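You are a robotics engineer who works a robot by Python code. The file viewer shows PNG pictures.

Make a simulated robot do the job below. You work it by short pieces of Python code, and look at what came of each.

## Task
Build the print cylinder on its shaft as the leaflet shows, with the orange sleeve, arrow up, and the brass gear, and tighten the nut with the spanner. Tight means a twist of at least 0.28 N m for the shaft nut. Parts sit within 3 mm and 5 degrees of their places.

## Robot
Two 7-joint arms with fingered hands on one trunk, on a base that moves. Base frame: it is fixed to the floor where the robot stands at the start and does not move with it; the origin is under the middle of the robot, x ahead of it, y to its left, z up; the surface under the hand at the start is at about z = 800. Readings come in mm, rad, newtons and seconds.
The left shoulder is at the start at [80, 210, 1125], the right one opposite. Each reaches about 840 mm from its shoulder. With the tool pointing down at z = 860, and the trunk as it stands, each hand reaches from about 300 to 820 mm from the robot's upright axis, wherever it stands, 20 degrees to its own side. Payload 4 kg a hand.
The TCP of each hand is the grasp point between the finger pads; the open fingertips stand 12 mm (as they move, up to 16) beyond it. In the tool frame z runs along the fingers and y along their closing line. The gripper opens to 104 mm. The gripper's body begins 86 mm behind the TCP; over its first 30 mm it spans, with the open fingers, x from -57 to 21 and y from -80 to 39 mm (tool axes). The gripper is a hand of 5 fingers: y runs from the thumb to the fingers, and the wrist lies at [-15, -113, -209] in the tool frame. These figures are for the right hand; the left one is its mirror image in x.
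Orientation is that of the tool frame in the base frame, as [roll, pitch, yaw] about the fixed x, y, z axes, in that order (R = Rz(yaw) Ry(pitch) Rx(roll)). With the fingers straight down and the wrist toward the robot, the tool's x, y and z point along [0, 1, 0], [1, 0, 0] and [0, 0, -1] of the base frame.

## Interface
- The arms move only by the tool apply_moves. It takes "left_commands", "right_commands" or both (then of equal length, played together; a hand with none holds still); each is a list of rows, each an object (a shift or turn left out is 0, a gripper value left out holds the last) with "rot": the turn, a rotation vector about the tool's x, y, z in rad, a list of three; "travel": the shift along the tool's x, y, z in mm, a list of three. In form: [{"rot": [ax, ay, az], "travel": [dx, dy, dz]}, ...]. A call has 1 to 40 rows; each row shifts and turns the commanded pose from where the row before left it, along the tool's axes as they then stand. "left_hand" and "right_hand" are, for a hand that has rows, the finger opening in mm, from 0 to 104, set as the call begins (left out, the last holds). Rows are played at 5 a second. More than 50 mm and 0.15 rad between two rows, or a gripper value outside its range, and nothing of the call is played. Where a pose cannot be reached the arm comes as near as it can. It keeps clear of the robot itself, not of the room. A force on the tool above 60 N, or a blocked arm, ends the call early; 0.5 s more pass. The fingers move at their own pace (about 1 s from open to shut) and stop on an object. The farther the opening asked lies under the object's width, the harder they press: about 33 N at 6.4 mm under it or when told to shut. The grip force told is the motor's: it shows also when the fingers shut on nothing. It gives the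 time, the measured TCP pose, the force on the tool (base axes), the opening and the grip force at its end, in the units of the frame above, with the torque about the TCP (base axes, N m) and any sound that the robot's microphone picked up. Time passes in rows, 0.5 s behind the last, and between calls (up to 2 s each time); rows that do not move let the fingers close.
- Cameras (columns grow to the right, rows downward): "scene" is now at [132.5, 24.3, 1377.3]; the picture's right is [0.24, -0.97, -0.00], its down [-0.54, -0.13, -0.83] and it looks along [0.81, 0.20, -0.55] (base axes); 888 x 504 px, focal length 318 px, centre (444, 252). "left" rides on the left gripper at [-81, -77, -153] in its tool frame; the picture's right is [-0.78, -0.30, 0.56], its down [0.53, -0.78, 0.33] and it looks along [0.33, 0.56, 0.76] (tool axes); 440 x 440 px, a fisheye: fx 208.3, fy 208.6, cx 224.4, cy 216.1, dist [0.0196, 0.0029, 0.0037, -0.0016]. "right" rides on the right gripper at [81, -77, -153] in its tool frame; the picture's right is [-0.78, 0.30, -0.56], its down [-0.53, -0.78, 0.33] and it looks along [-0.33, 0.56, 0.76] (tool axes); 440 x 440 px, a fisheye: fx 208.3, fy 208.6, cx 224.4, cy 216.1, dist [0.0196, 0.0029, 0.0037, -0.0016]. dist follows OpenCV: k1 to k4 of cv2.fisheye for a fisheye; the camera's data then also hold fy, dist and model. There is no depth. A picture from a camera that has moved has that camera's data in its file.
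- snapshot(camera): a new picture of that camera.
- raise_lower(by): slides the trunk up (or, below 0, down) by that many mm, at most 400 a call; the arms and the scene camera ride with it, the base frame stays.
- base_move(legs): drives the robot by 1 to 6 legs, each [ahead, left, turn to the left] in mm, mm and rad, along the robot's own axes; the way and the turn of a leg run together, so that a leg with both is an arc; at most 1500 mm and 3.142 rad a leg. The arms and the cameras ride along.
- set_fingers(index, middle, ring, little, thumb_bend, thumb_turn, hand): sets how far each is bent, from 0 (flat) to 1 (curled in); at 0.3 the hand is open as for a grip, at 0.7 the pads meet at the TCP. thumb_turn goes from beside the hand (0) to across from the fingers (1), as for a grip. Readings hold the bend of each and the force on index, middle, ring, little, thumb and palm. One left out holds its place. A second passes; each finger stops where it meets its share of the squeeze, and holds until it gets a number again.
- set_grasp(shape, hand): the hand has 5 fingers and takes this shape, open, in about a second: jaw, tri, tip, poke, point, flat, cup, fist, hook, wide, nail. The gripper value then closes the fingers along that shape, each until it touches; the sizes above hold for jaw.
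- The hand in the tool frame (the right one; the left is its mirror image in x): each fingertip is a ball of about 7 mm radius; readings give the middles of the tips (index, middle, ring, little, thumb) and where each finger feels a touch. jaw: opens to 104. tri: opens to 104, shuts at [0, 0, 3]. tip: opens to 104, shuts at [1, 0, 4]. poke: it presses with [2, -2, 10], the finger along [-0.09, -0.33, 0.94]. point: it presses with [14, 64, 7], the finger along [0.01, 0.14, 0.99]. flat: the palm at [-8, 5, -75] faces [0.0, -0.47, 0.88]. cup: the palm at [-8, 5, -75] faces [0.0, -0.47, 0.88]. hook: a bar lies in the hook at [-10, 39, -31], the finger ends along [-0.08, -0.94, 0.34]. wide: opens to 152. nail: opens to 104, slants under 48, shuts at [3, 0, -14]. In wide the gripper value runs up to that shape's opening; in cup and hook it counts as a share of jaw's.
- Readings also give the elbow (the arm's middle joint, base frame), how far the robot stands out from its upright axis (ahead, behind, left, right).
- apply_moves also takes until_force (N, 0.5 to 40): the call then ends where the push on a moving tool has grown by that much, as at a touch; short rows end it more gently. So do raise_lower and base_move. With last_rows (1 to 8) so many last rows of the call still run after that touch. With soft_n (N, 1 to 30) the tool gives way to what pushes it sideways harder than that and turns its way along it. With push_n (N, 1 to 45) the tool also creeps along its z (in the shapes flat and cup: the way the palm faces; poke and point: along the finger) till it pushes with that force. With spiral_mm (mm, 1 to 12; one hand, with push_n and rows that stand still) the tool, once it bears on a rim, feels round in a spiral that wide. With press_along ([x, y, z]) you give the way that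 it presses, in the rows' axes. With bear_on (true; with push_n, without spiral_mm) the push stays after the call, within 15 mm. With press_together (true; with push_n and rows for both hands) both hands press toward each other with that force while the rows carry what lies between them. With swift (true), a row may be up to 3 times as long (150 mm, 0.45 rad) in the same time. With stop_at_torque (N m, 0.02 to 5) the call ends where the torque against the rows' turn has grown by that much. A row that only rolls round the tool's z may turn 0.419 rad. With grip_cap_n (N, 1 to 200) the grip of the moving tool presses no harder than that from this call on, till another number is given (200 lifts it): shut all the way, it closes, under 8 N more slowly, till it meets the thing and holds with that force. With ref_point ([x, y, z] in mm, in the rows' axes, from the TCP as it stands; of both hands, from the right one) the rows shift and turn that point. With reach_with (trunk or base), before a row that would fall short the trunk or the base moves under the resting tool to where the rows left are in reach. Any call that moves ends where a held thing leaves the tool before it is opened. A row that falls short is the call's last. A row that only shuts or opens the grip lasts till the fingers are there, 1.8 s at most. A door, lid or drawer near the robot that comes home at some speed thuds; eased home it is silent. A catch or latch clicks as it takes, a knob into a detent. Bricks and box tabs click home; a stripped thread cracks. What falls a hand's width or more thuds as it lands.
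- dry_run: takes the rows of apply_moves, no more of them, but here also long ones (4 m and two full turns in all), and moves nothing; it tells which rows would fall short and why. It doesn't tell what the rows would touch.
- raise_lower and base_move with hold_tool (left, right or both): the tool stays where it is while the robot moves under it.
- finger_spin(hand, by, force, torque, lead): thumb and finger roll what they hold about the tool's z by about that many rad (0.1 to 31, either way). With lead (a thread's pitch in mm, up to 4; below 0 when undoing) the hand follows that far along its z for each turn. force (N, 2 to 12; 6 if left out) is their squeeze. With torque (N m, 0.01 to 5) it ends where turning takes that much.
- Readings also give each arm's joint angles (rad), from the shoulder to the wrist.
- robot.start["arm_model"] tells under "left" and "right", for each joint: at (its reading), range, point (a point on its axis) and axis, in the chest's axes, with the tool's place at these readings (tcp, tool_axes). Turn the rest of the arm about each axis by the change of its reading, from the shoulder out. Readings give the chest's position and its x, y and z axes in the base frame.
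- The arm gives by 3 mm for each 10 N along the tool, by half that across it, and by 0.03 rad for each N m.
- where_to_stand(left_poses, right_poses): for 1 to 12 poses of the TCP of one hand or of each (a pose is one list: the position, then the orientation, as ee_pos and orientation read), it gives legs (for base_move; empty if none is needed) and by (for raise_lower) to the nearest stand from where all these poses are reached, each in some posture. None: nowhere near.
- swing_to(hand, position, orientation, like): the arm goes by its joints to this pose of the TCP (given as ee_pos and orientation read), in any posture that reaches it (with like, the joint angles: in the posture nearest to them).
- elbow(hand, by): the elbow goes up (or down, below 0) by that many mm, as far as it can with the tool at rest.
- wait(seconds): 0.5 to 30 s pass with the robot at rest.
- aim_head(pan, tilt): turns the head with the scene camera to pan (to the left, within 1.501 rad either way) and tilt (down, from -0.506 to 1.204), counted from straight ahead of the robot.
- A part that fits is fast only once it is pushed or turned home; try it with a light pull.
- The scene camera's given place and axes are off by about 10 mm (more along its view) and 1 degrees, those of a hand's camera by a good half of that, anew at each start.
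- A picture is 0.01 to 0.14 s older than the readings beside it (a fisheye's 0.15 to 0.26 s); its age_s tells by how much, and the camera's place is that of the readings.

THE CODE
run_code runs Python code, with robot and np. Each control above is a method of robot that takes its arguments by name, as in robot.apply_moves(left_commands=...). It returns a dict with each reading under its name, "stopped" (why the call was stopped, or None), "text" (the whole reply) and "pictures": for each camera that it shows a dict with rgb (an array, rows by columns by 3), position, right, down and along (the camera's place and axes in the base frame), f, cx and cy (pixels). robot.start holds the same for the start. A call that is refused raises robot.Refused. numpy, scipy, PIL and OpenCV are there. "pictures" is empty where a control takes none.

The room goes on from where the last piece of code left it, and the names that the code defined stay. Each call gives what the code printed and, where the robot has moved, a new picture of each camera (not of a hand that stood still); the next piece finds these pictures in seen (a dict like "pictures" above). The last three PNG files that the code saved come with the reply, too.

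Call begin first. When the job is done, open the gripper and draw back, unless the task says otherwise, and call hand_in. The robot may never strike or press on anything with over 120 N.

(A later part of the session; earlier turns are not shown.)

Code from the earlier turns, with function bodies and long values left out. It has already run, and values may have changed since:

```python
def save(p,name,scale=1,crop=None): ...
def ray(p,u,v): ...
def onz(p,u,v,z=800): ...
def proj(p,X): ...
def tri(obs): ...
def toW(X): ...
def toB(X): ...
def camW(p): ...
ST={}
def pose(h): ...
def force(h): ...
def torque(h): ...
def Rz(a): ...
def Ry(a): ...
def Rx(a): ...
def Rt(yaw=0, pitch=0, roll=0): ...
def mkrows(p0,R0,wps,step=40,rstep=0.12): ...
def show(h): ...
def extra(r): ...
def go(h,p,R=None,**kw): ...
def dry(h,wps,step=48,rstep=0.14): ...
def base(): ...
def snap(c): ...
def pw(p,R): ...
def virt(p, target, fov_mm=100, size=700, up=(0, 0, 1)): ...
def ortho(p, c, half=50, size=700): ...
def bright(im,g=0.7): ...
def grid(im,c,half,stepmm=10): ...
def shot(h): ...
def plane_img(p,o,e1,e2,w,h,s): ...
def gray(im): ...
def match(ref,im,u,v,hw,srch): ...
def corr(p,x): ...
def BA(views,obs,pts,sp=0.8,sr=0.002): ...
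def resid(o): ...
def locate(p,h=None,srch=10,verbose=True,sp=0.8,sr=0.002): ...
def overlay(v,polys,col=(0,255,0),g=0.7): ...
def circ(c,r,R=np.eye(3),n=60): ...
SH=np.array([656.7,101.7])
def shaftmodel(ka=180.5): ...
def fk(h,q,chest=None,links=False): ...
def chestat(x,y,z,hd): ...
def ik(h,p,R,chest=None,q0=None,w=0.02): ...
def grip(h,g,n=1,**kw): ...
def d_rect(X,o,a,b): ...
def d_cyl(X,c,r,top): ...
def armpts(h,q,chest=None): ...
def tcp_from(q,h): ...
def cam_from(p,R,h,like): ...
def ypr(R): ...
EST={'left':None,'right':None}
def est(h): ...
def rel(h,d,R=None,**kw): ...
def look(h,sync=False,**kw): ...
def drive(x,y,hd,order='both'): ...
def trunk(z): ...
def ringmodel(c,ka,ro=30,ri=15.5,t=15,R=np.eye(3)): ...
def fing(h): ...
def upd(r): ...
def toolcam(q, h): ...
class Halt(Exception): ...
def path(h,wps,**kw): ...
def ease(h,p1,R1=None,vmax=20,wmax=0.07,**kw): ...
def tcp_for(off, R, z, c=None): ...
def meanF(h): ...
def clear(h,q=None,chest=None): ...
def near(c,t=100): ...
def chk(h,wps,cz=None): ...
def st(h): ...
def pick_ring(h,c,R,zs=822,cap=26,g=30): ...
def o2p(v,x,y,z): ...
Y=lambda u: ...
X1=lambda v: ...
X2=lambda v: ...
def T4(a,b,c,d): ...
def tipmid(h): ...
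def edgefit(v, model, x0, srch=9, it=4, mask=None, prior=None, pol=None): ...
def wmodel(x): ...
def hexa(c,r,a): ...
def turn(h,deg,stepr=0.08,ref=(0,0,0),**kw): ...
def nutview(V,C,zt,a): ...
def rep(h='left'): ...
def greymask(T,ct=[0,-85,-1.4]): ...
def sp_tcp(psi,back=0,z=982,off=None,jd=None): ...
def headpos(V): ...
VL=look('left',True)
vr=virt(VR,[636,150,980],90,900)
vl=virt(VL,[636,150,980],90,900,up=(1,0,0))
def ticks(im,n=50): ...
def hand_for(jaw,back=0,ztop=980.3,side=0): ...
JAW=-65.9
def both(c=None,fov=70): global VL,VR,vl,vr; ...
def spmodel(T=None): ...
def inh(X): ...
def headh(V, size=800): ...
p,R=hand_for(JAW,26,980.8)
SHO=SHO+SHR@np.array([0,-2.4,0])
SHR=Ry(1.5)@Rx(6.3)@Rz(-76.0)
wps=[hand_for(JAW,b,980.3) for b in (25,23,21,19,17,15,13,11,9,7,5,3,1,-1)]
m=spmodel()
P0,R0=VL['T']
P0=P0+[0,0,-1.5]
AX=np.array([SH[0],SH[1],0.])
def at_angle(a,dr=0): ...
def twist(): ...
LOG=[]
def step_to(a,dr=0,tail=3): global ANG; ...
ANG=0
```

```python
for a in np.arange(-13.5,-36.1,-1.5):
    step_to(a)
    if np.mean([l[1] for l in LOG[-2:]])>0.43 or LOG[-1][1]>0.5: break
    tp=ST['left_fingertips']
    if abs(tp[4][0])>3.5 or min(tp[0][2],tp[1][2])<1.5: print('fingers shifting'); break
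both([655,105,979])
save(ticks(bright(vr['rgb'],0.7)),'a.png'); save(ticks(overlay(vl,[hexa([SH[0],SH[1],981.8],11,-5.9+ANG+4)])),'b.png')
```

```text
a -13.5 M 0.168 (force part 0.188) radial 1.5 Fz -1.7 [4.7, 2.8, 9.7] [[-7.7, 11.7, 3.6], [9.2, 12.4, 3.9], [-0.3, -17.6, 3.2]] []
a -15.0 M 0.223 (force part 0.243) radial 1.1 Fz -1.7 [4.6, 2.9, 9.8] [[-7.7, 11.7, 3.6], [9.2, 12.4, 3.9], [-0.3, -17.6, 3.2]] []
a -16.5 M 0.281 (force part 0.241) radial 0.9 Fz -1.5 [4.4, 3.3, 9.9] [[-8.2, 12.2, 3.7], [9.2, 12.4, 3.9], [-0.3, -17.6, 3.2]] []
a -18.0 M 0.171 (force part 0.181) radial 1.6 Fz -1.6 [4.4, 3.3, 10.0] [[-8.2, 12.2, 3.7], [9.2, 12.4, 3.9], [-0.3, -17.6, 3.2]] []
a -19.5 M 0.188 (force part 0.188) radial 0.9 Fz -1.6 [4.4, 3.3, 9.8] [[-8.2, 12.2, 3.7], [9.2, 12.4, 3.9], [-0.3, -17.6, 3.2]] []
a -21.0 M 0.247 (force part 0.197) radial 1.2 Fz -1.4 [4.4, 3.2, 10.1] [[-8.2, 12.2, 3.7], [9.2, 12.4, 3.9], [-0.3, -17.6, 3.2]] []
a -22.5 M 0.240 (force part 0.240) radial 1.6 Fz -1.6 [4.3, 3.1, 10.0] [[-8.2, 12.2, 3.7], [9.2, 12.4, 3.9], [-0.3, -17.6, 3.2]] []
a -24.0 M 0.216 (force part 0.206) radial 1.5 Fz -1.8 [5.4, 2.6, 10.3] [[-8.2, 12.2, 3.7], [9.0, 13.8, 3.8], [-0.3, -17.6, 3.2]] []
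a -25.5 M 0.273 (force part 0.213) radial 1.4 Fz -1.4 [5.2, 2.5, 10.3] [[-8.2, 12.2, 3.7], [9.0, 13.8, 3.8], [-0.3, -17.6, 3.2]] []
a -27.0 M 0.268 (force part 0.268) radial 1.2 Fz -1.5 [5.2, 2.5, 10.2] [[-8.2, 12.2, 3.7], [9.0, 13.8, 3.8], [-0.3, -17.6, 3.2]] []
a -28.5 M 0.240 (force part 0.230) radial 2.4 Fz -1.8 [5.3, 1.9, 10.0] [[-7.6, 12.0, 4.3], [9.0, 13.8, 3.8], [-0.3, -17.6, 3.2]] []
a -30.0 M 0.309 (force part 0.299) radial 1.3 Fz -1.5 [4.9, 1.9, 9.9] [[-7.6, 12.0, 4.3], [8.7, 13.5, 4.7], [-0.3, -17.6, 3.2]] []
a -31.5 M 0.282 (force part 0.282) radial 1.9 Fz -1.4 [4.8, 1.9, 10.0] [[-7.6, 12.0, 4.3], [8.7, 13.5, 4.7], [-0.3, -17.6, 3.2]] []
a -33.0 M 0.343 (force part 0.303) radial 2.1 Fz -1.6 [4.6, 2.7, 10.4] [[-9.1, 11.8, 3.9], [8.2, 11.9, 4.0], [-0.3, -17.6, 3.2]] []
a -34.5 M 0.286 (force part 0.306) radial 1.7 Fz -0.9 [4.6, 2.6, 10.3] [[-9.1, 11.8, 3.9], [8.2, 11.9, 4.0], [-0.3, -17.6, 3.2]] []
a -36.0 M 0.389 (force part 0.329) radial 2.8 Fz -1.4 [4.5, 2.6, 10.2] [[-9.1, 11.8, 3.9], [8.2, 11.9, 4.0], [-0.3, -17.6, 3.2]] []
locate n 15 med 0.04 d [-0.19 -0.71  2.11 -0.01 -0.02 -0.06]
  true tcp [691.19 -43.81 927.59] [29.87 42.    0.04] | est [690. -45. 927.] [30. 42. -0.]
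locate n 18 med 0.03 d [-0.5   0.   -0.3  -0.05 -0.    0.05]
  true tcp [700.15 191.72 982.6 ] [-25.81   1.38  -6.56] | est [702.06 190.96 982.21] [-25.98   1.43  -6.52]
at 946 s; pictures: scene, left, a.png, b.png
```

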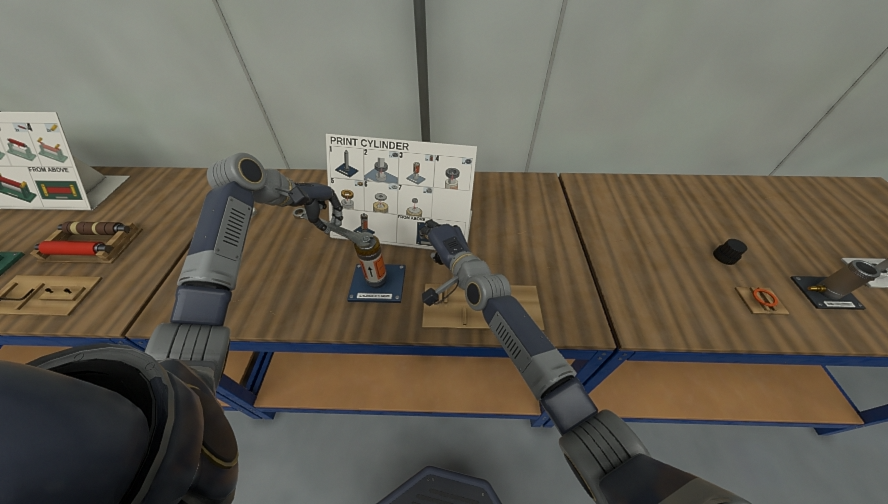

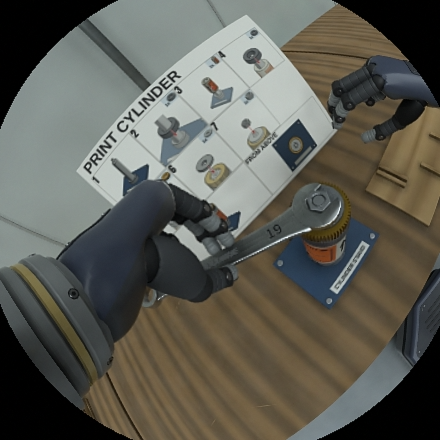

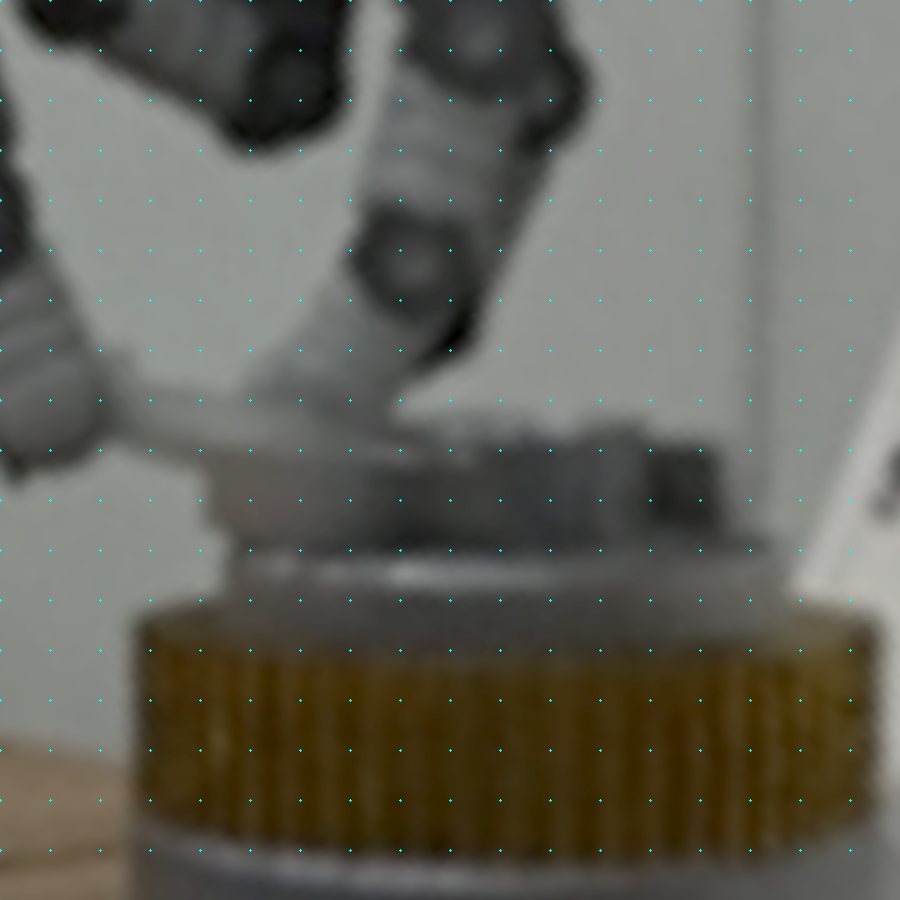

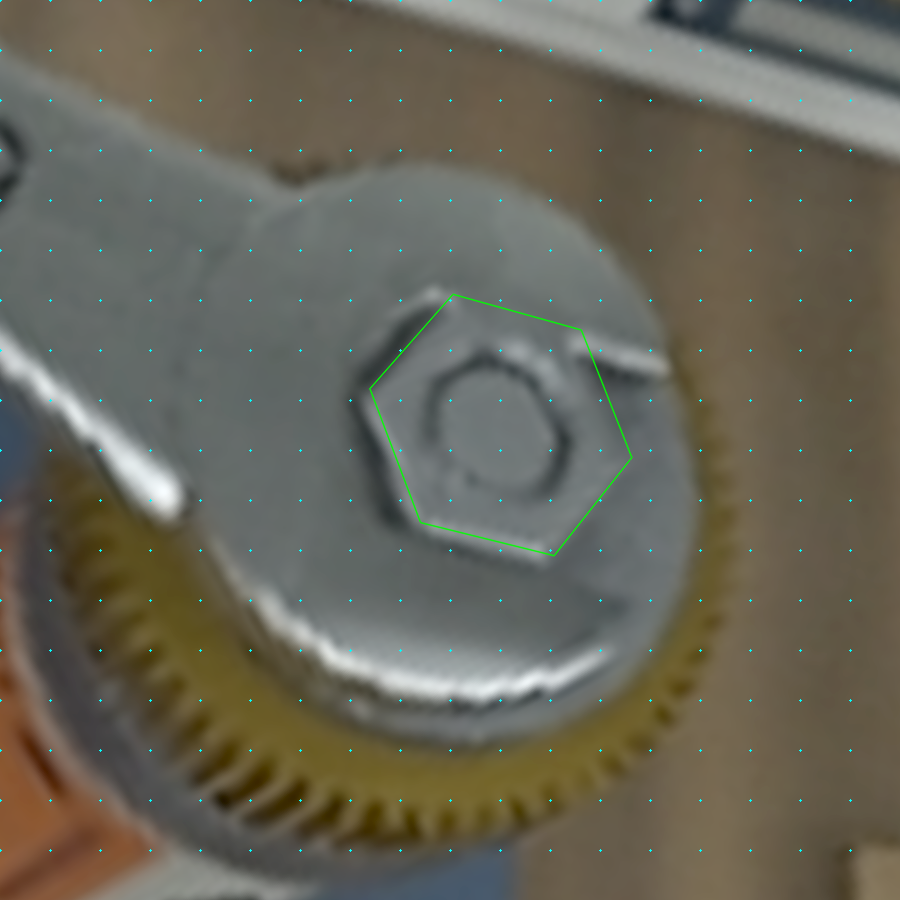

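```python
for a in np.arange(-37.5,-61.6,-1.5):
    step_to(a,dr=0.2)
    if np.mean([l[1] for l in LOG[-3:]])>0.46 or LOG[-1][1]>0.56: break
    tp=ST['left_fingertips']
    if abs(tp[4][0])>3.5 or min(tp[0][2],tp[1][2])<1.5: print('fingers shifting'); break
ms=[]
for k in range(5):
    upd(robot.wait(seconds=0.5)); ms.append(twist())
print(np.mean(ms,0).round(3).tolist(),np.std(ms,0).round(3).tolist())
both([655,105,979])
save(ticks(bright(vr['rgb'],0.7)),'a.png'); save(ticks(overlay(vl,[hexa([SH[0],SH[1],981.8],11,-5.9+ANG+4)])),'b.png')
```

```text
a -37.5 M 0.260 (force part 0.280) radial 1.9 Fz -1.5 [4.7, 2.8, 10.2] [[-9.1, 11.8, 3.9], [8.2, 11.9, 4.0], [-0.3, -17.6, 3.2]] []
a -39.0 M 0.287 (force part 0.347) radial 1.3 Fz -1.7 [4.2, 2.4, 10.3] [[-9.1, 11.8, 3.9], [8.2, 11.9, 4.0], [-0.3, -17.6, 3.2]] []
a -40.5 M 0.356 (force part 0.356) radial 1.5 Fz -1.2 [4.6, 2.3, 10.3] [[-9.1, 11.8, 3.9], [8.2, 11.9, 4.0], [-0.3, -17.6, 3.2]] []
a -42.0 M 0.351 (force part 0.361) radial 1.4 Fz -1.4 [4.3, 2.4, 10.3] [[-9.1, 11.8, 3.9], [8.2, 11.9, 4.0], [-0.3, -17.6, 3.2]] []
a -43.5 M 0.436 (force part 0.416) radial 1.0 Fz -0.9 [4.5, 2.1, 10.4] [[-9.1, 11.8, 3.9], [8.2, 11.9, 4.0], [-0.3, -17.6, 3.2]] []
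a -45.0 M 0.400 (force part 0.400) radial 1.4 Fz -1.1 [4.1, 2.1, 10.3] [[-9.1, 11.8, 3.9], [8.2, 11.9, 4.0], [-0.3, -17.6, 3.2]] []
a -46.5 M 0.353 (force part 0.393) radial 1.1 Fz -1.3 [4.1, 2.2, 10.1] [[-9.1, 11.8, 3.9], [8.2, 11.9, 4.0], [-0.3, -17.6, 3.2]] []
a -48.0 M 0.432 (force part 0.442) radial 1.6 Fz -1.5 [4.2, 2.0, 10.4] [[-9.1, 11.8, 3.9], [8.2, 11.9, 4.0], [-0.3, -17.6, 3.2]] []
a -49.5 M 0.417 (force part 0.387) radial 1.4 Fz -1.0 [4.2, 2.1, 10.7] [[-8.9, 11.7, 3.6], [8.2, 11.9, 4.0], [-0.3, -17.6, 3.2]] []
a -51.0 M 0.420 (force part 0.420) radial 1.9 Fz -1.2 [4.3, 2.0, 10.6] [[-8.9, 11.7, 3.6], [8.2, 11.9, 4.0], [-0.3, -17.6, 3.2]] []
a -52.5 M 0.404 (force part 0.424) radial 2.0 Fz -0.9 [4.3, 1.9, 10.5] [[-8.9, 11.7, 3.6], [9.3, 12.2, 3.9], [-0.3, -17.6, 3.2]] []
a -54.0 M 0.437 (force part 0.467) radial 1.4 Fz -1.3 [3.9, 1.8, 10.1] [[-8.9, 11.7, 3.6], [9.3, 12.2, 3.9], [-0.7, -18.1, 3.1]] []
a -55.5 M 0.434 (force part 0.454) radial 1.6 Fz -1.5 [3.6, 2.0, 10.2] [[-8.9, 11.7, 3.6], [9.3, 12.2, 3.9], [0.4, -17.4, 3.4]] []
a -57.0 M 0.458 (force part 0.468) radial 1.1 Fz -1.2 [3.8, 1.9, 10.1] [[-8.9, 11.7, 3.6], [9.3, 12.2, 3.9], [-0.3, -18.2, 2.6]] []
a -58.5 M 0.543 (force part 0.503) radial 0.9 Fz -0.7 [3.6, 1.9, 10.3] [[-8.9, 11.7, 3.6], [9.3, 12.2, 3.9], [-0.2, -18.2, 3.3]] []
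[0.494, 0.484, 0.438, -1.402] [0.054, 0.044, 0.439, 0.242]
locate n 15 med 0.03 d [-0.03 -0.72  1.92 -0.02 -0.03 -0.06]
  true tcp [690.97 -44.03 927.62] [29.87 42.    0.04] | est [690. -45. 927.] [30. 42. -0.]
locate n 15 med 0.03 d [-0.17 -0.2   0.08 -0.03  0.01  0.09]
  true tcp [732.61 167.29 981.85] [-48.42   1.54  -6.28] | est [732.92 166.93 982.21] [-48.48   1.43  -6.52]
at 962 s; pictures: scene, left, a.png, b.png
```

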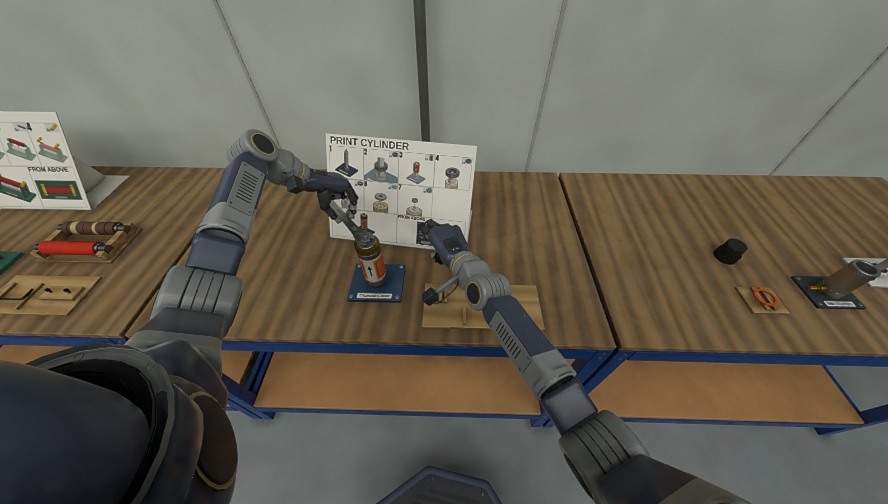

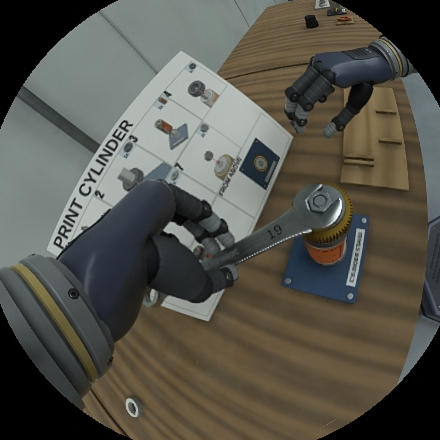

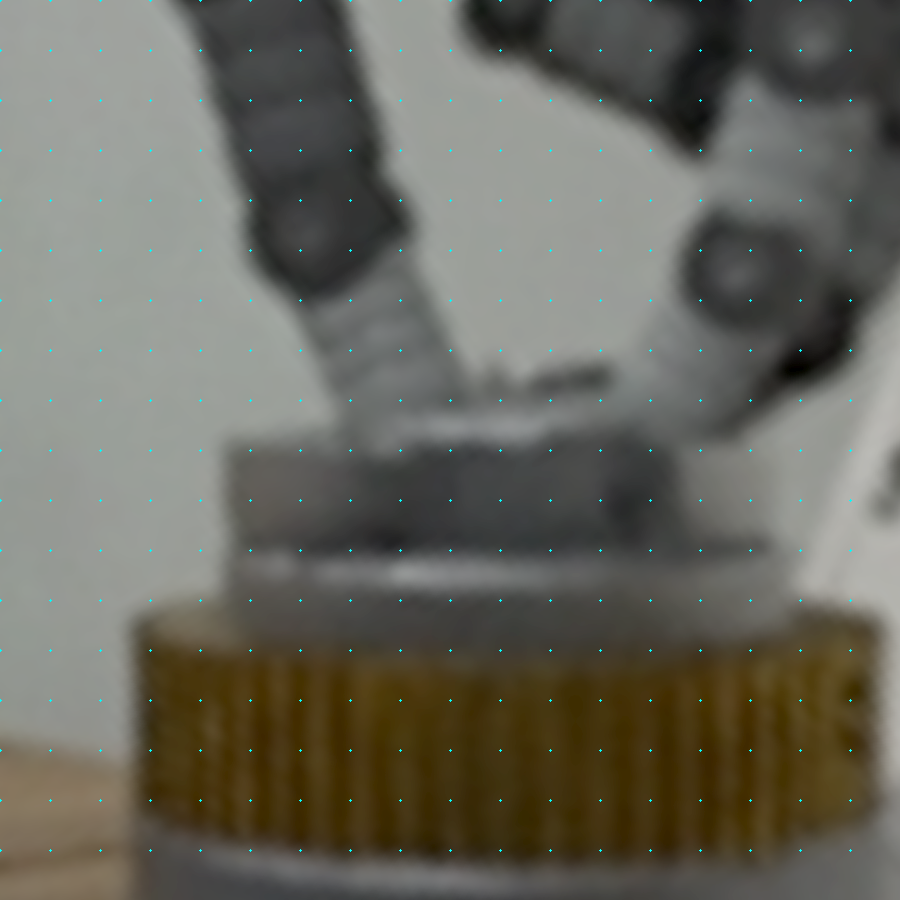

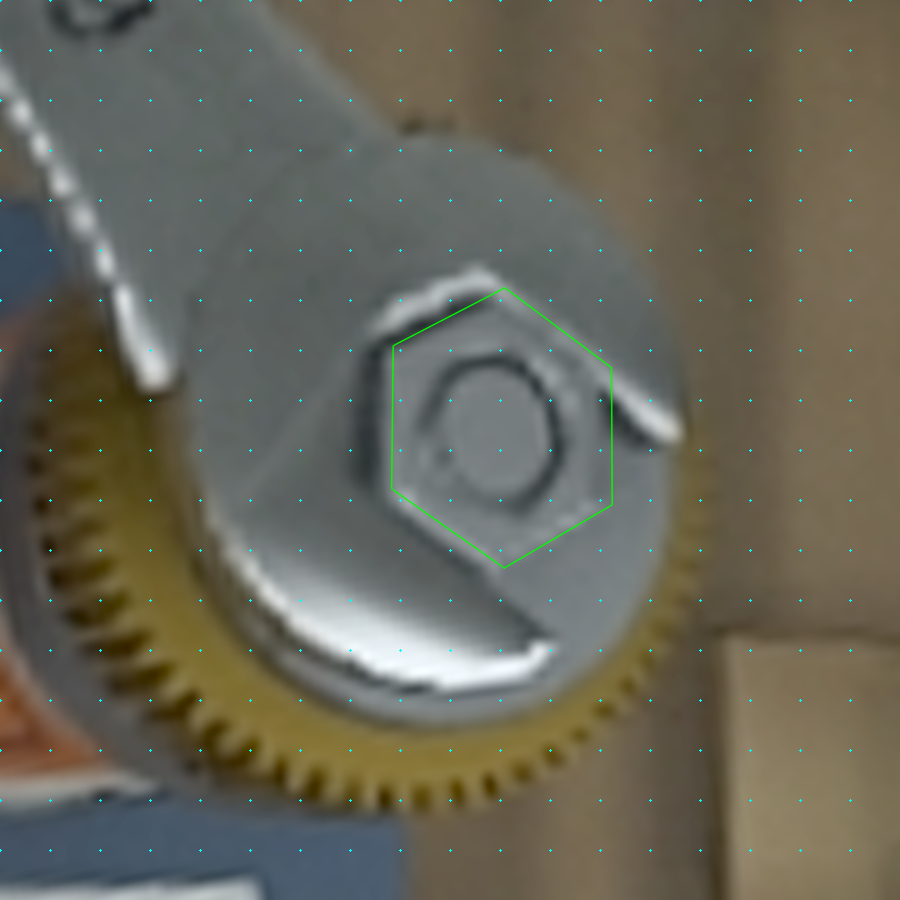

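```python
a=ANG
for k in range(5):
    a+=1.0
    M=step_to(a,dr=0.7)
    if LOG[-1][2]<0.06: break
print('angle',a)
p,R=est('left'); d=Rz(JAW+a)@np.array([1,0,0.])
wps=[(p-d*b+[0,0,z],R) for b,z in ((2,0.3),(5,0.6),(9,1),(14,1.5),(19,2),(24,3),(29,4.5),(34,6),(39,8),(44,11),(48,14),(50,16))]
r=path('left',wps,step=7,until_force=4,tail=3); rep()
both([665,120,979],100)
save(ticks(bright(vr['rgb'],0.7)),'a.png'); save(ticks(overlay(vl,[hexa([SH[0],SH[1],981.8],11,-5.9+ANG+1)])),'b.png')
```

```text
a -57.5 M 0.325 (force part 0.355) radial -0.3 Fz -1.2 [3.7, 2.4, 9.1] [[-8.9, 11.7, 3.6], [9.3, 12.2, 3.9], [-0.2, -18.2, 3.3]] []
Traceback (most recent call last):
  File "code130", line 4, in <module>
    M=step_to(a,dr=0.7)
  File "code127", line 13, in step_to
    p,R=at_angle(a,dr); r=go('left',p,R,step=3,rstep=0.03,tail=tail,quiet=True); ANG=a
                          ~~^^^^^^^^^^^^^^^^^^^^^^^^^^^^^^^^^^^^^^^^^^^^^^^^^^^
  File "code7", line 45, in go
    def go(h,p,R=None,**kw): return path(h,[(p,R)],**kw)
                                    ~~~~^^^^^^^^^^^^^^^^
  File "code28", line 6, in path
    if r['stopped'] and not('as much as was asked' in r['stopped'] or 'stop_at_torque' in kw or 'spiral_mm' in kw): raise Halt(r['stopped'])
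                                                                                                                    ^^^^^^^^^^^^^^^^^^^^^^^^
Halt: stopped in row 4 (left hand): the held thing left the tool; the commanded pose is now the measured one
at 964 s; pictures: scene, left
```

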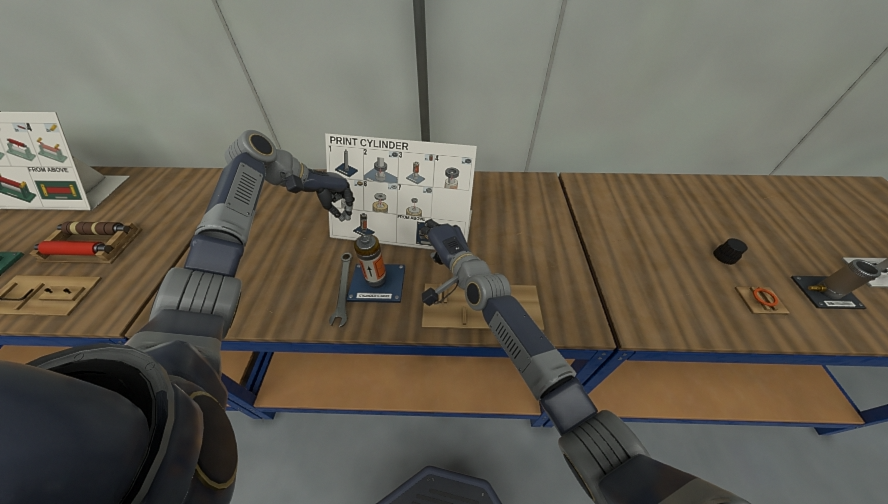

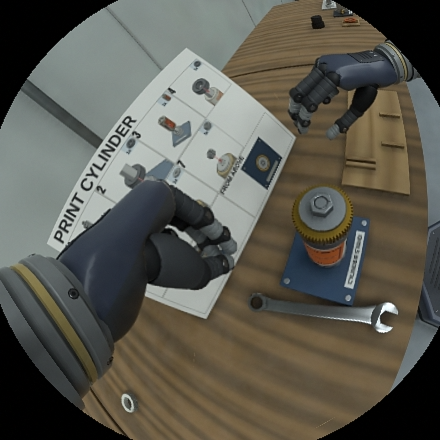

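```python
print(ST['text'][:1500])
EST['left']=None
r=grip('left',45,4,grip_cap_n=200); rep()
both([656.7,101.7,975],90)
save(overlay(vl,[hexa([SH[0],SH[1],981.8],11,-60.4)]),'b.png')
save(overlay(vr,[hexa([SH[0],SH[1],981.8],11,-60.4)]),'c.png')
c=[630,170,806]
save(grid(bright(ortho(VL,c,150,1000),0.7),c,150,20),'a.png')
```

```text
time_s: 964.1
left_ee_pos: [1385.6, 414.5, 980.7]
left_orientation: [3.113, 0.122, -0.004]
left_ft_force: [-0.5, -0.1, 0.6]
left_mean force: [-0.2, 0.69, -0.03]
left_wrist_torque: [-0.02, 0.0, 0.01]
left_finger_gap: 0.0
left_finger_force: 1.8
left_shape: tri
left_bend: [0.7, 0.71, 0.95, 0.96, 0.71, 1.0]
left_finger forces: [0.1, 0.0, 0.1, 0.0, 0.0, 0.0]
left_fingertips: [[-9.5, 5.7, 3.9], [9.1, 4.2, 3.7], [25.6, -6.1, -54.6], [35.8, -8.4, -62.0], [-0.2, -8.1, 3.6]]
left_joint angles: [0.754, 1.117, -0.695, 0.723, 1.229, -1.388, -0.93]
left_elbow: [1189.8, 717.7, 1129.5]
right_ee_pos: [1209.2, 288.3, 927.3]
right_orientation: [2.407, -0.002, 1.338]
right_ft_force: [0.5, 0.2, -0.9]
right_mean force: [-0.03, -0.35, -0.03]
right_wrist_torque: [-0.02, -0.01, -0.02]
right_finger_gap: 40.3
right_finger_force: 0.1
right_shape: tri
right_bend: [0.55, 0.54, 0.95, 0.96, 0.54, 1.0]
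right_finger forces: [0.1, 0.1, 0.0, 0.0, 0.0, 0.0]
right_fingertips: [[8.8, 26.6, 3.7], [-8.1, 27.5, 4.2], [-24.9, -7.4, -54.8], [-36.6, -7.7, -60.7], [-0.6, -27.7, 3.4]]
right_joint angles: [-0.253, 0.548, -0.483, 0.997, 0.616, -0.119, -0.375]
right_elbow: [695.4, 405.3, 1012.5]
left joints allow a turn about the tool's z of: [0.349, -2.618]
trunk travel left (down, up): [-652.0, 188.0]
robot x, y, heading: [706.6, 687.1, -0.933]
stands out: [682.0, 270.0, 539.0, 287.0]
chest position: [713.4, 686.1, 1278.1]
chest axes: [[0.5964, -0.8027, -0.003], [0.8027, 0.5964, -0.0014], [0.0029, -0.0015, 1.0]]
head pan, 
t 966.2 gap 42.9 grip 0.0 F [ 0.15 -0.15 -0.08] T [ 0.01 -0.02 -0.02] p [731.88 169.44 980.6 ]
  forces [0.0, 0.0, 0.0, 0.0, 0.0, 0.0] tips [[-9.8, 29.2, 4.5], [8.9, 29.9, 3.9], [-0.2, -30.3, 2.3]] touch None
locate n 15 med 0.03 d [-0.08 -0.7   2.07 -0.02 -0.02 -0.07]
  true tcp [691.23 -44.41 927.44] [29.85 42.    0.06] | est [690. -45. 927.] [30. 42. -0.]
locate n 18 med 0.03 d [-0.14  0.69  0.64 -0.11  0.08  0.1 ]
  true tcp [732.12 168.75 982.23] [-46.89   1.48  -7.03] | est [731.88 169.44 980.6 ] [-46.74   1.46  -6.99]
at 966 s; pictures: scene, left, b.png, c.png, a.png
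```

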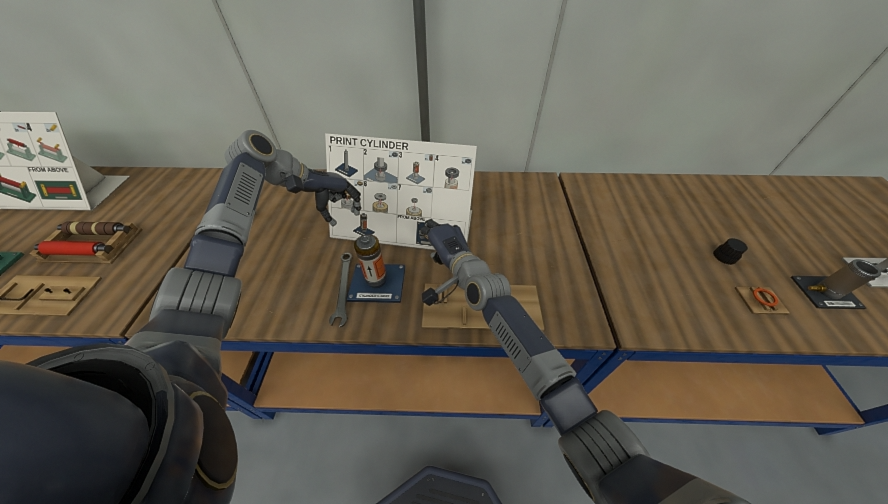

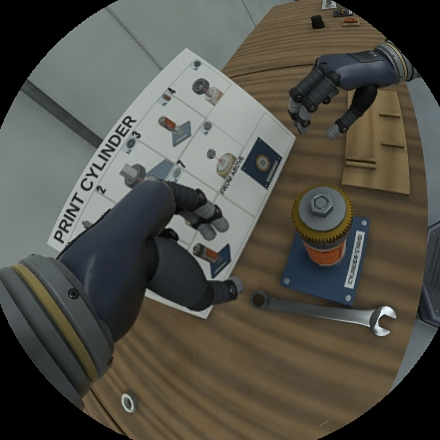

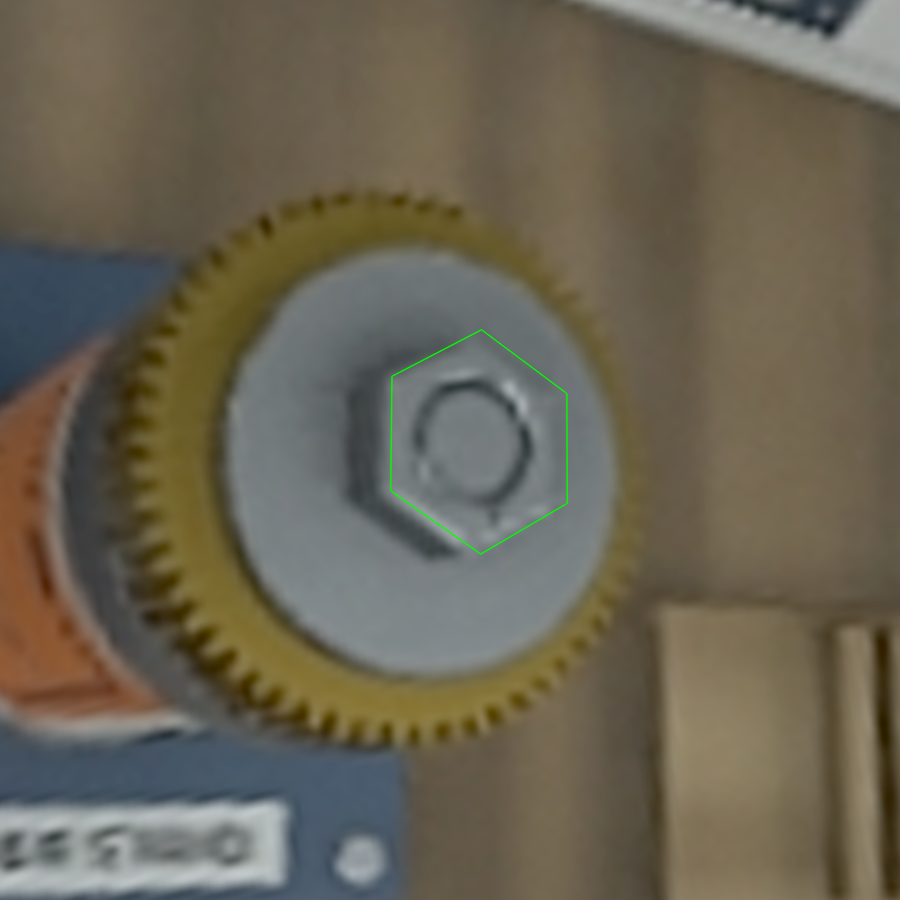

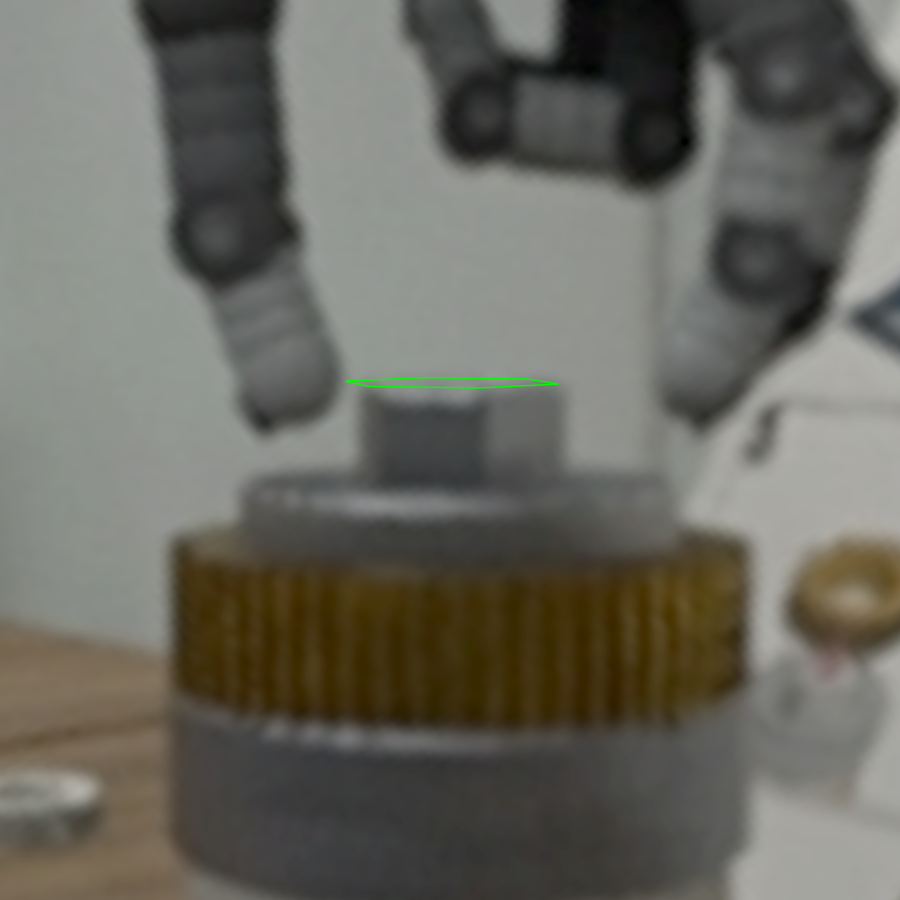

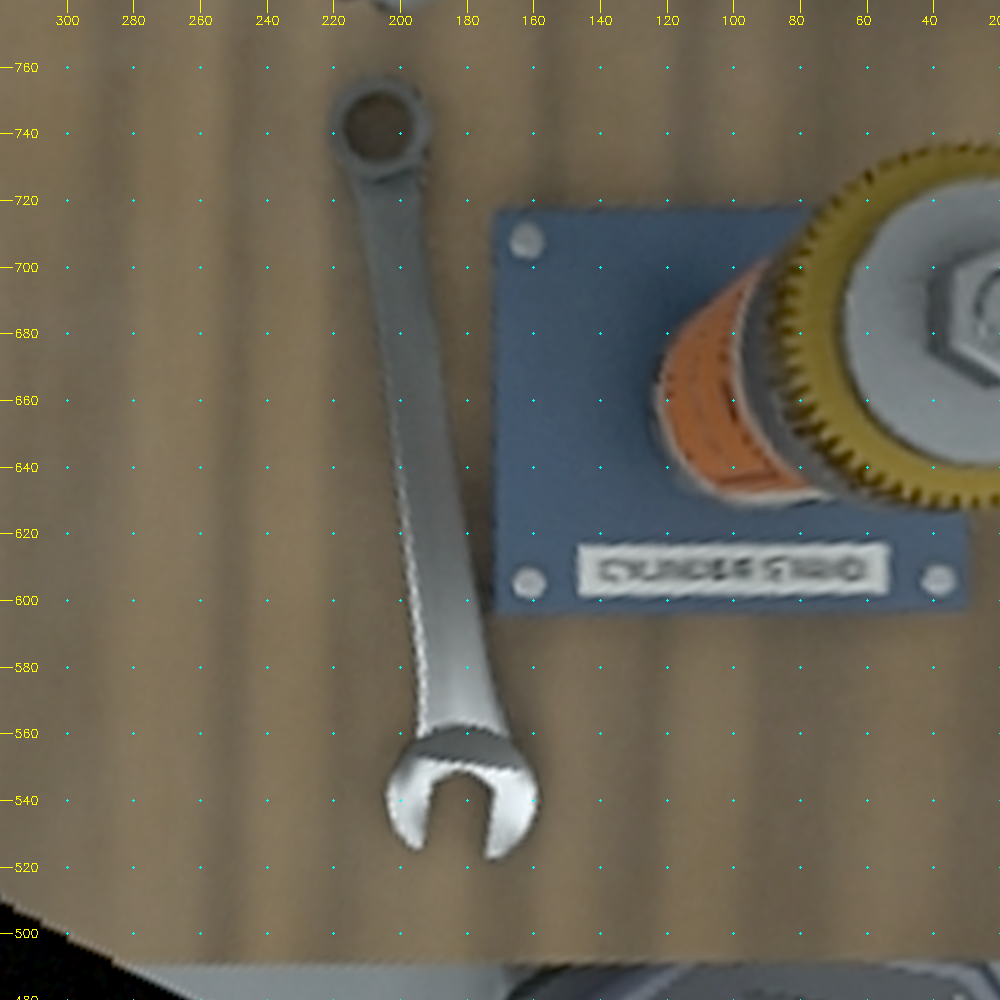

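```python
EST['right']=None
wp=[([640,-140,965],Rt(25,38)),([560,-300,1010],Rt(12,22)),([496,-491,1049],Rt(-10,5))]
r=path('right',wp,step=35,rstep=0.1,quiet=True)
c=[742,206,811.5]
save(grid(bright(ortho(VL,c,40,700),0.7),c,40,10),'a.png')
H0=np.array([541,181.])
wp=[([742,215,960],Rt(-50)),([742,206,815],Rt(-50))]+[([H0[0]+202*np.cos(np.radians(t)),H0[1]+202*np.sin(np.radians(t)),815],Rt(-50+ (t-7)*0.4)) for t in (25,45,70)]+[([574,271,810],Rt(-20))]
chk('left',wp)
```

```text
[742 215 960] 0.0 [ 0.76  1.16 -0.7   0.57  1.22 -1.32 -1.16] {}
[742 206 815] 4.7 [ 0.57  1.12 -0.59  0.05  1.29 -1.03 -1.57] {'bench': (88, 'hand'), 'leaf': (94, 'hand'), 'shaft': (54, 'cam')}
[724. 266. 815.] 1.5 [ 0.68  1.11 -0.58  0.05  1.28 -1.03 -1.56] {'bench': (87, 'hand')}
[684. 324. 815.] 0.0 [ 0.91  0.97 -0.63  0.36  1.2  -1.07 -1.38] {'bench': (86, 'hand')}
[610. 371. 815.] 0.0 [ 1.21  0.76 -0.65  0.77  1.04 -1.13 -1.2 ] {'bench': (87, 'hand')}
[574 271 810] 0.0 [ 1.3   0.4  -0.7   1.28  0.74 -1.16 -0.91] {'bench': (82, 'hand')}
at 970 s; pictures: scene, right, a.png
```

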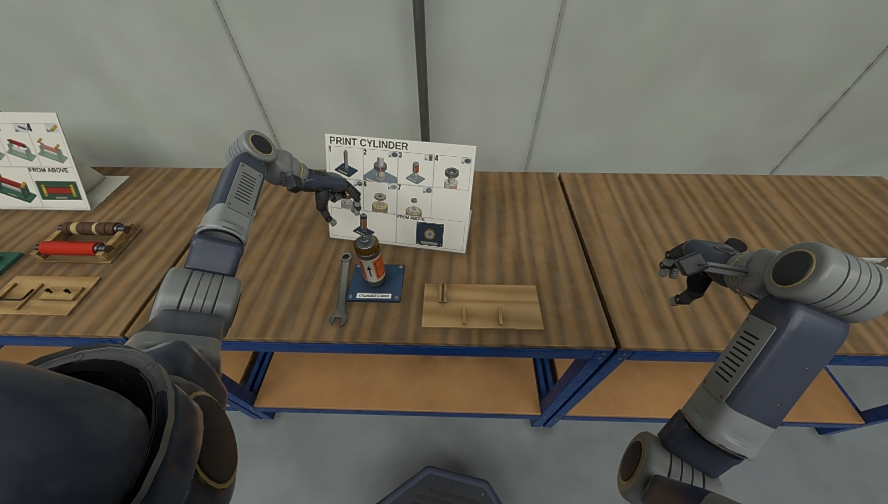

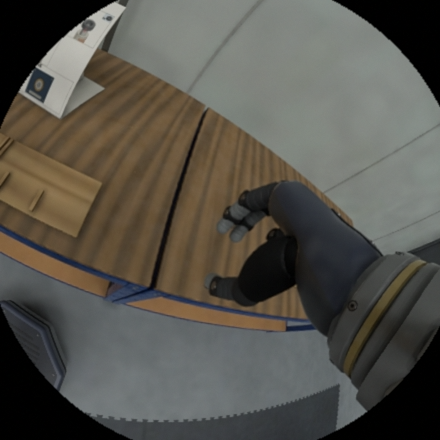

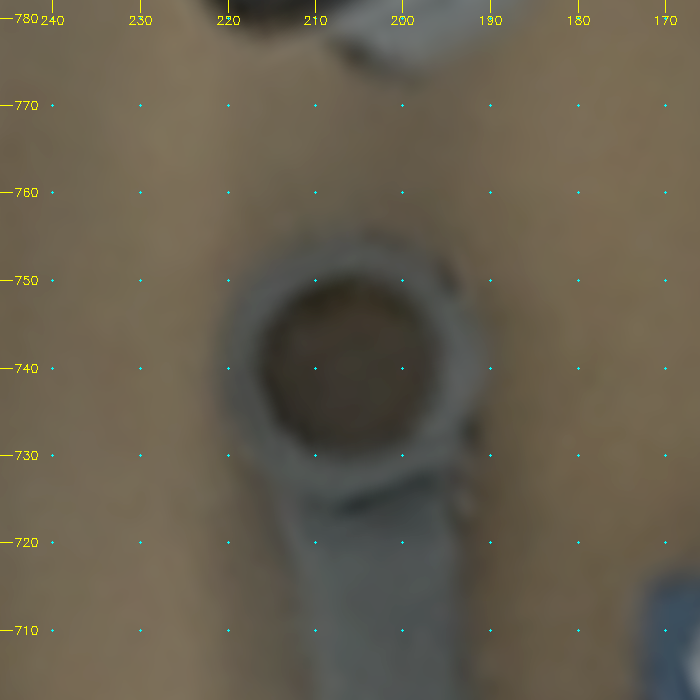

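```python
EST['left']=None
r=path('left',[([725,215,1020],Rt(-47)),([620,220,1040],Rt(-45))],step=25,rstep=0.08)
drive(120,20,-10)
print(base())
upd(robot.set_grasp(shape='poke',hand='left')); fing('left'); print(ST['left_fingertips'])
show('left')
wp=[([740,215,960],Rt(-55)),([740,206,815],Rt(-55))]+[([H0[0]+202*np.cos(np.radians(t)),H0[1]+202*np.sin(np.radians(t)),815],Rt(-55+ (t-7)*0.4)) for t in (25,45,70)]+[([574,271,810],Rt(-20))]
chk('left',wp)
```

```text
left p [ 620.94  220.96 1038.7 ] yaw,pitch,roll [-44.97   0.09   0.4 ] F [0.21 0.06 0.4 ] T [0.01 0.01 0.02] gap 42.9 grip 0.1 stop: None
   > left joints allow a turn about the tool's z of: [2.094, -1.92]
stopped None
base (array([ 119.14,   22.58, 1277.1 ]), np.float64(-10.228177817386051))
(array([ 119.14,   22.58, 1277.1 ]), np.float64(-10.228177817386051))
  forces [0.1, 0.0, 0.0, 0.0, 0.0, 0.0] tips [[-0.6, 4.5, 5.0], [9.4, -3.2, -45.3], [-11.5, 1.4, -38.2]] touch None
[[-0.6, 4.5, 5.0], [9.4, -3.2, -45.3], [25.7, -7.2, -52.5], [38.8, -10.0, -58.2], [-11.5, 1.4, -38.2]]
left p [ 684.21  334.29 1037.  ] yaw,pitch,roll [-45.02   0.15  -0.11] F [0.79 0.33 0.5 ] T [0.   0.   0.01] gap 0.0 grip 0.0 stop: None
[740 215 960] 0.0 [ 0.82  0.9  -0.81  1.17  1.1  -1.38 -0.83] {}
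[740 206 815] 0.0 [ 0.74  0.75 -0.83  0.86  1.1  -1.08 -1.1 ] {'bench': (86, 'hand'), 'leaf': (88, 'hand'), 'shaft': (65, 'cam')}
[724. 266. 815.] 0.0 [ 0.9   0.69 -0.82  0.94  1.05 -1.11 -1.08] {'bench': (86, 'hand')}
[684. 324. 815.] 0.0 [ 1.11  0.58 -0.81  1.1   0.96 -1.16 -1.05] {'bench': (86, 'hand')}
[610. 371. 815.] 0.0 [ 1.39  0.36 -0.76  1.35  0.8  -1.28 -1.07] {'bench': (86, 'hand')}
[574 271 810] 0.0 [ 1.39 -0.06 -0.74  1.69  0.45 -1.21 -0.89] {'bench': (81, 'hand')}
at 976 s; pictures: scene, right, left
```

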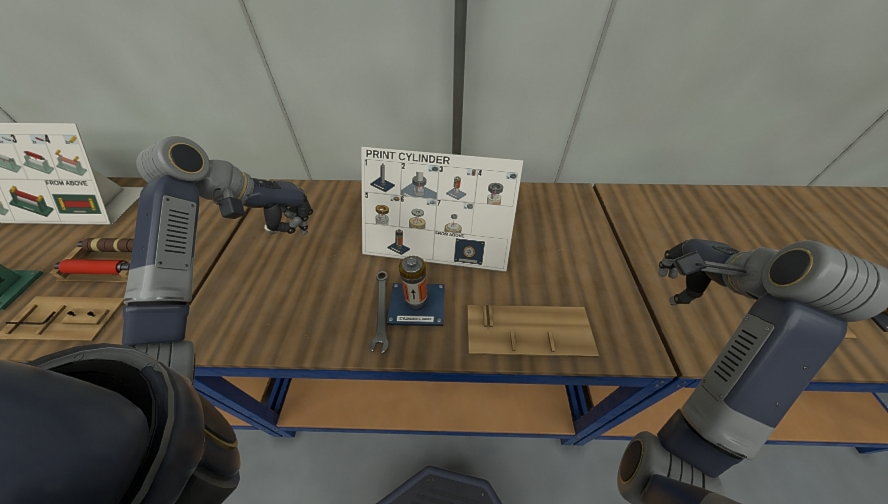

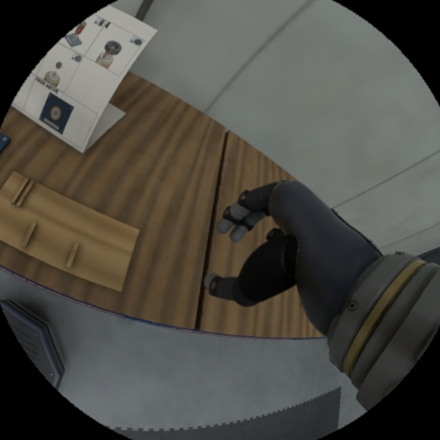

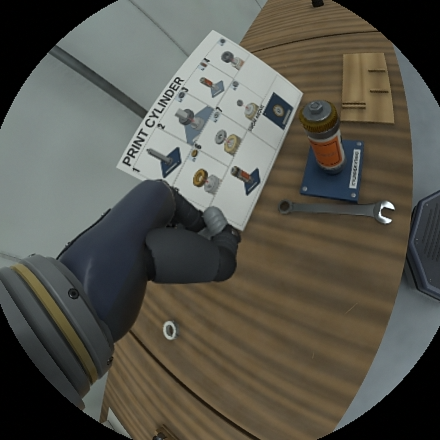

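```python
def tip_pose(xy,z,psi):
    o=Rz(psi)@np.array([4.5,-0.6,0]); return np.array([xy[0]-o[0],xy[1]-o[1],z]),Rt(psi)
RING=np.array([740.3,206])
r=path('left',[tip_pose([735,260],940,-55),tip_pose(RING+[0,8],880,-55)],step=25,rstep=0.08,quiet=True,tail=1)
V=look('left',True)
c=[740,206,811.5]
a=grid(bright(ortho(V,c,40,700),0.7),c,40,10)
r=path('left',[tip_pose(RING,837,-55)],step=12,tail=2)
V=look('left',True)
b=grid(bright(ortho(V,c,40,700),0.7),c,40,10)
save(np.hstack([a,b]),'a.png')
```

```text
locate n 19 med 0.03 d [-1.28 -0.27 -0.5   0.01 -0.02  0.05]
  true tcp [738.49 217.87 881.23] [-55.04  -0.38   0.15] | est [738.21 218.03 880.  ] [-55.  -0.   0.]
left p [737.99 210.99 837.5 ] yaw,pitch,roll [-55.05   0.09  -0.11] F [ 0.98 -0.46 -0.4 ] T [ 0.02  0.02 -0.03] gap 0.0 grip 0.1 stop: None
   > left_mean force: [-0.17, -0.18, -0.06]
   > right_mean force: [-0.19, 0.32, 0.48]
   > left joints allow a turn about the tool's z of: [0.698, -2.967]
locate n 17 med 0.03 d [-0.9  -0.17  0.27 -0.01  0.03  0.12]
  true tcp [738.07 210.58 837.76] [-55.     0.    -0.24] | est [738.21 210.03 837.  ] [-55.  -0.   0.]
at 980 s; pictures: scene, left, a.png
```

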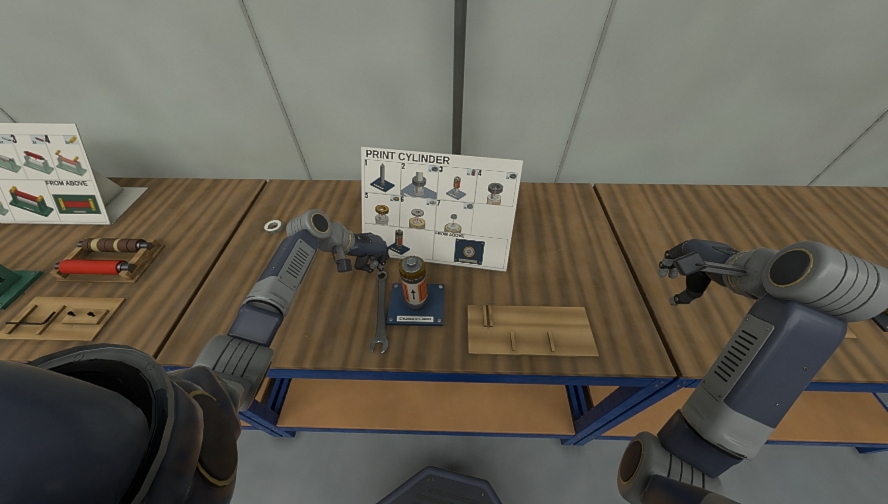

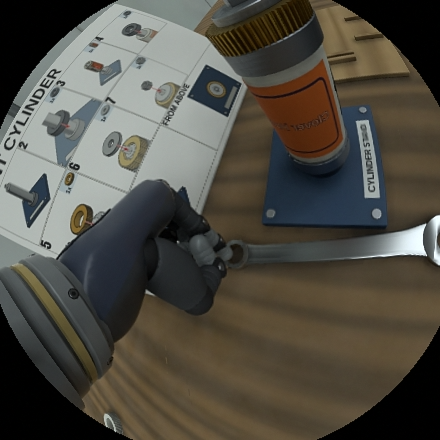

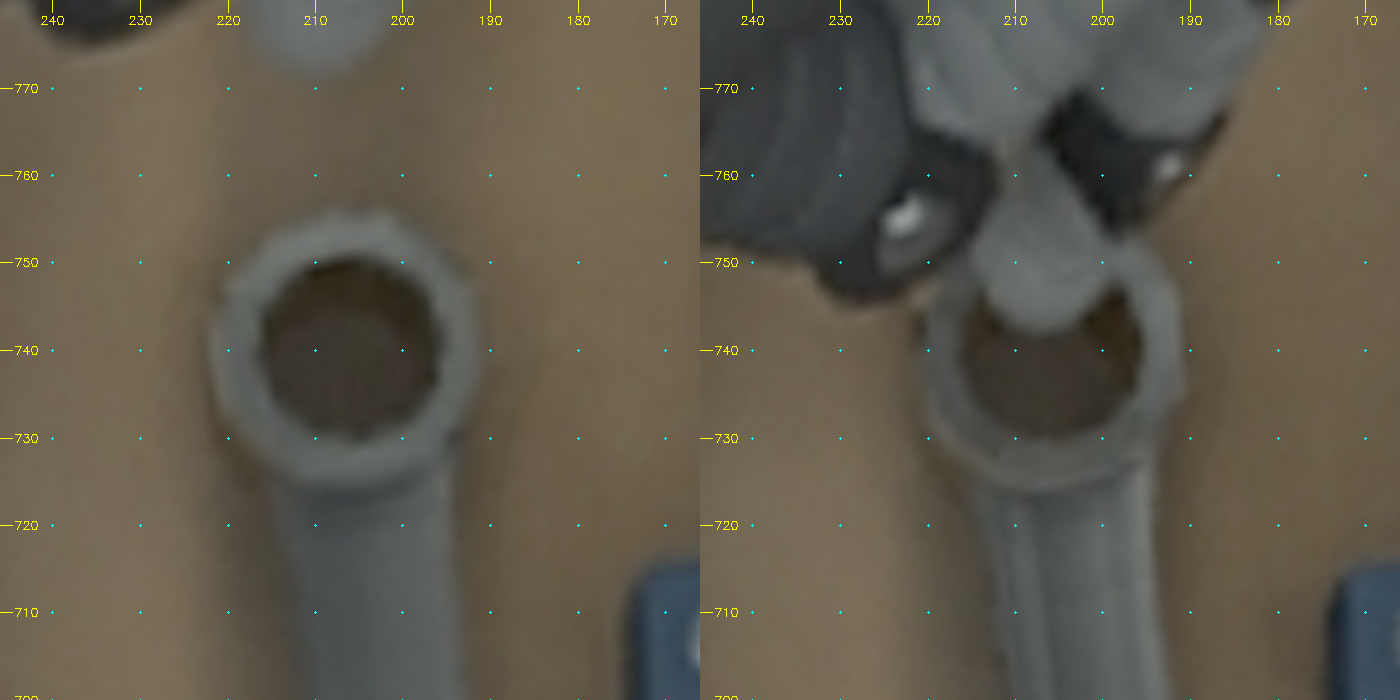

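```python
r=path('left',[tip_pose(RING+[1,-0.5],826,-55)],step=4,quiet=True)
r=path('left',[tip_pose(RING+[1,-0.5],811,-55)],step=1.5,until_force=2.5); rep()
V=look('left',True)
save(grid(bright(ortho(V,c,40,700),0.7),c,40,10),'a.png')
```

```text
left p [741.   209.97 811.  ] yaw,pitch,roll [-55.11   0.49   0.23] F [ 0.13 -0.29  2.3 ] T [-0.04  0.   -0.04] gap 0.0 grip 0.1 stop: None
   > left_touch: [[-5.6, 4.6, 11.3], -, -, -, -]
   > left joints allow a turn about the tool's z of: [0.698, -2.793]
t 983.3 gap 0.0 grip 0.1 F [-0.   -0.25 -0.06] T [-0.04  0.   -0.04] p [741.   209.97 811.  ]
  forces [2.4, 0.0, 0.0, 0.1, 0.1, 0.1] tips [[-1.7, 1.3, 3.3], [8.7, -3.4, -46.9], [-5.4, -3.1, -40.6]] touch [[-5.6, 4.6, 11.3], None, None, None, None]
locate n 16 med 0.03 d [-0.63 -1.42 -0.85 -0.04  0.08  0.13]
  true tcp [740.84 209.35 812.83] [-55.05   0.29   0.24] | est [739.21 209.53 811.  ] [-55.  -0.   0.]
at 983 s; pictures: scene, left, a.png
```

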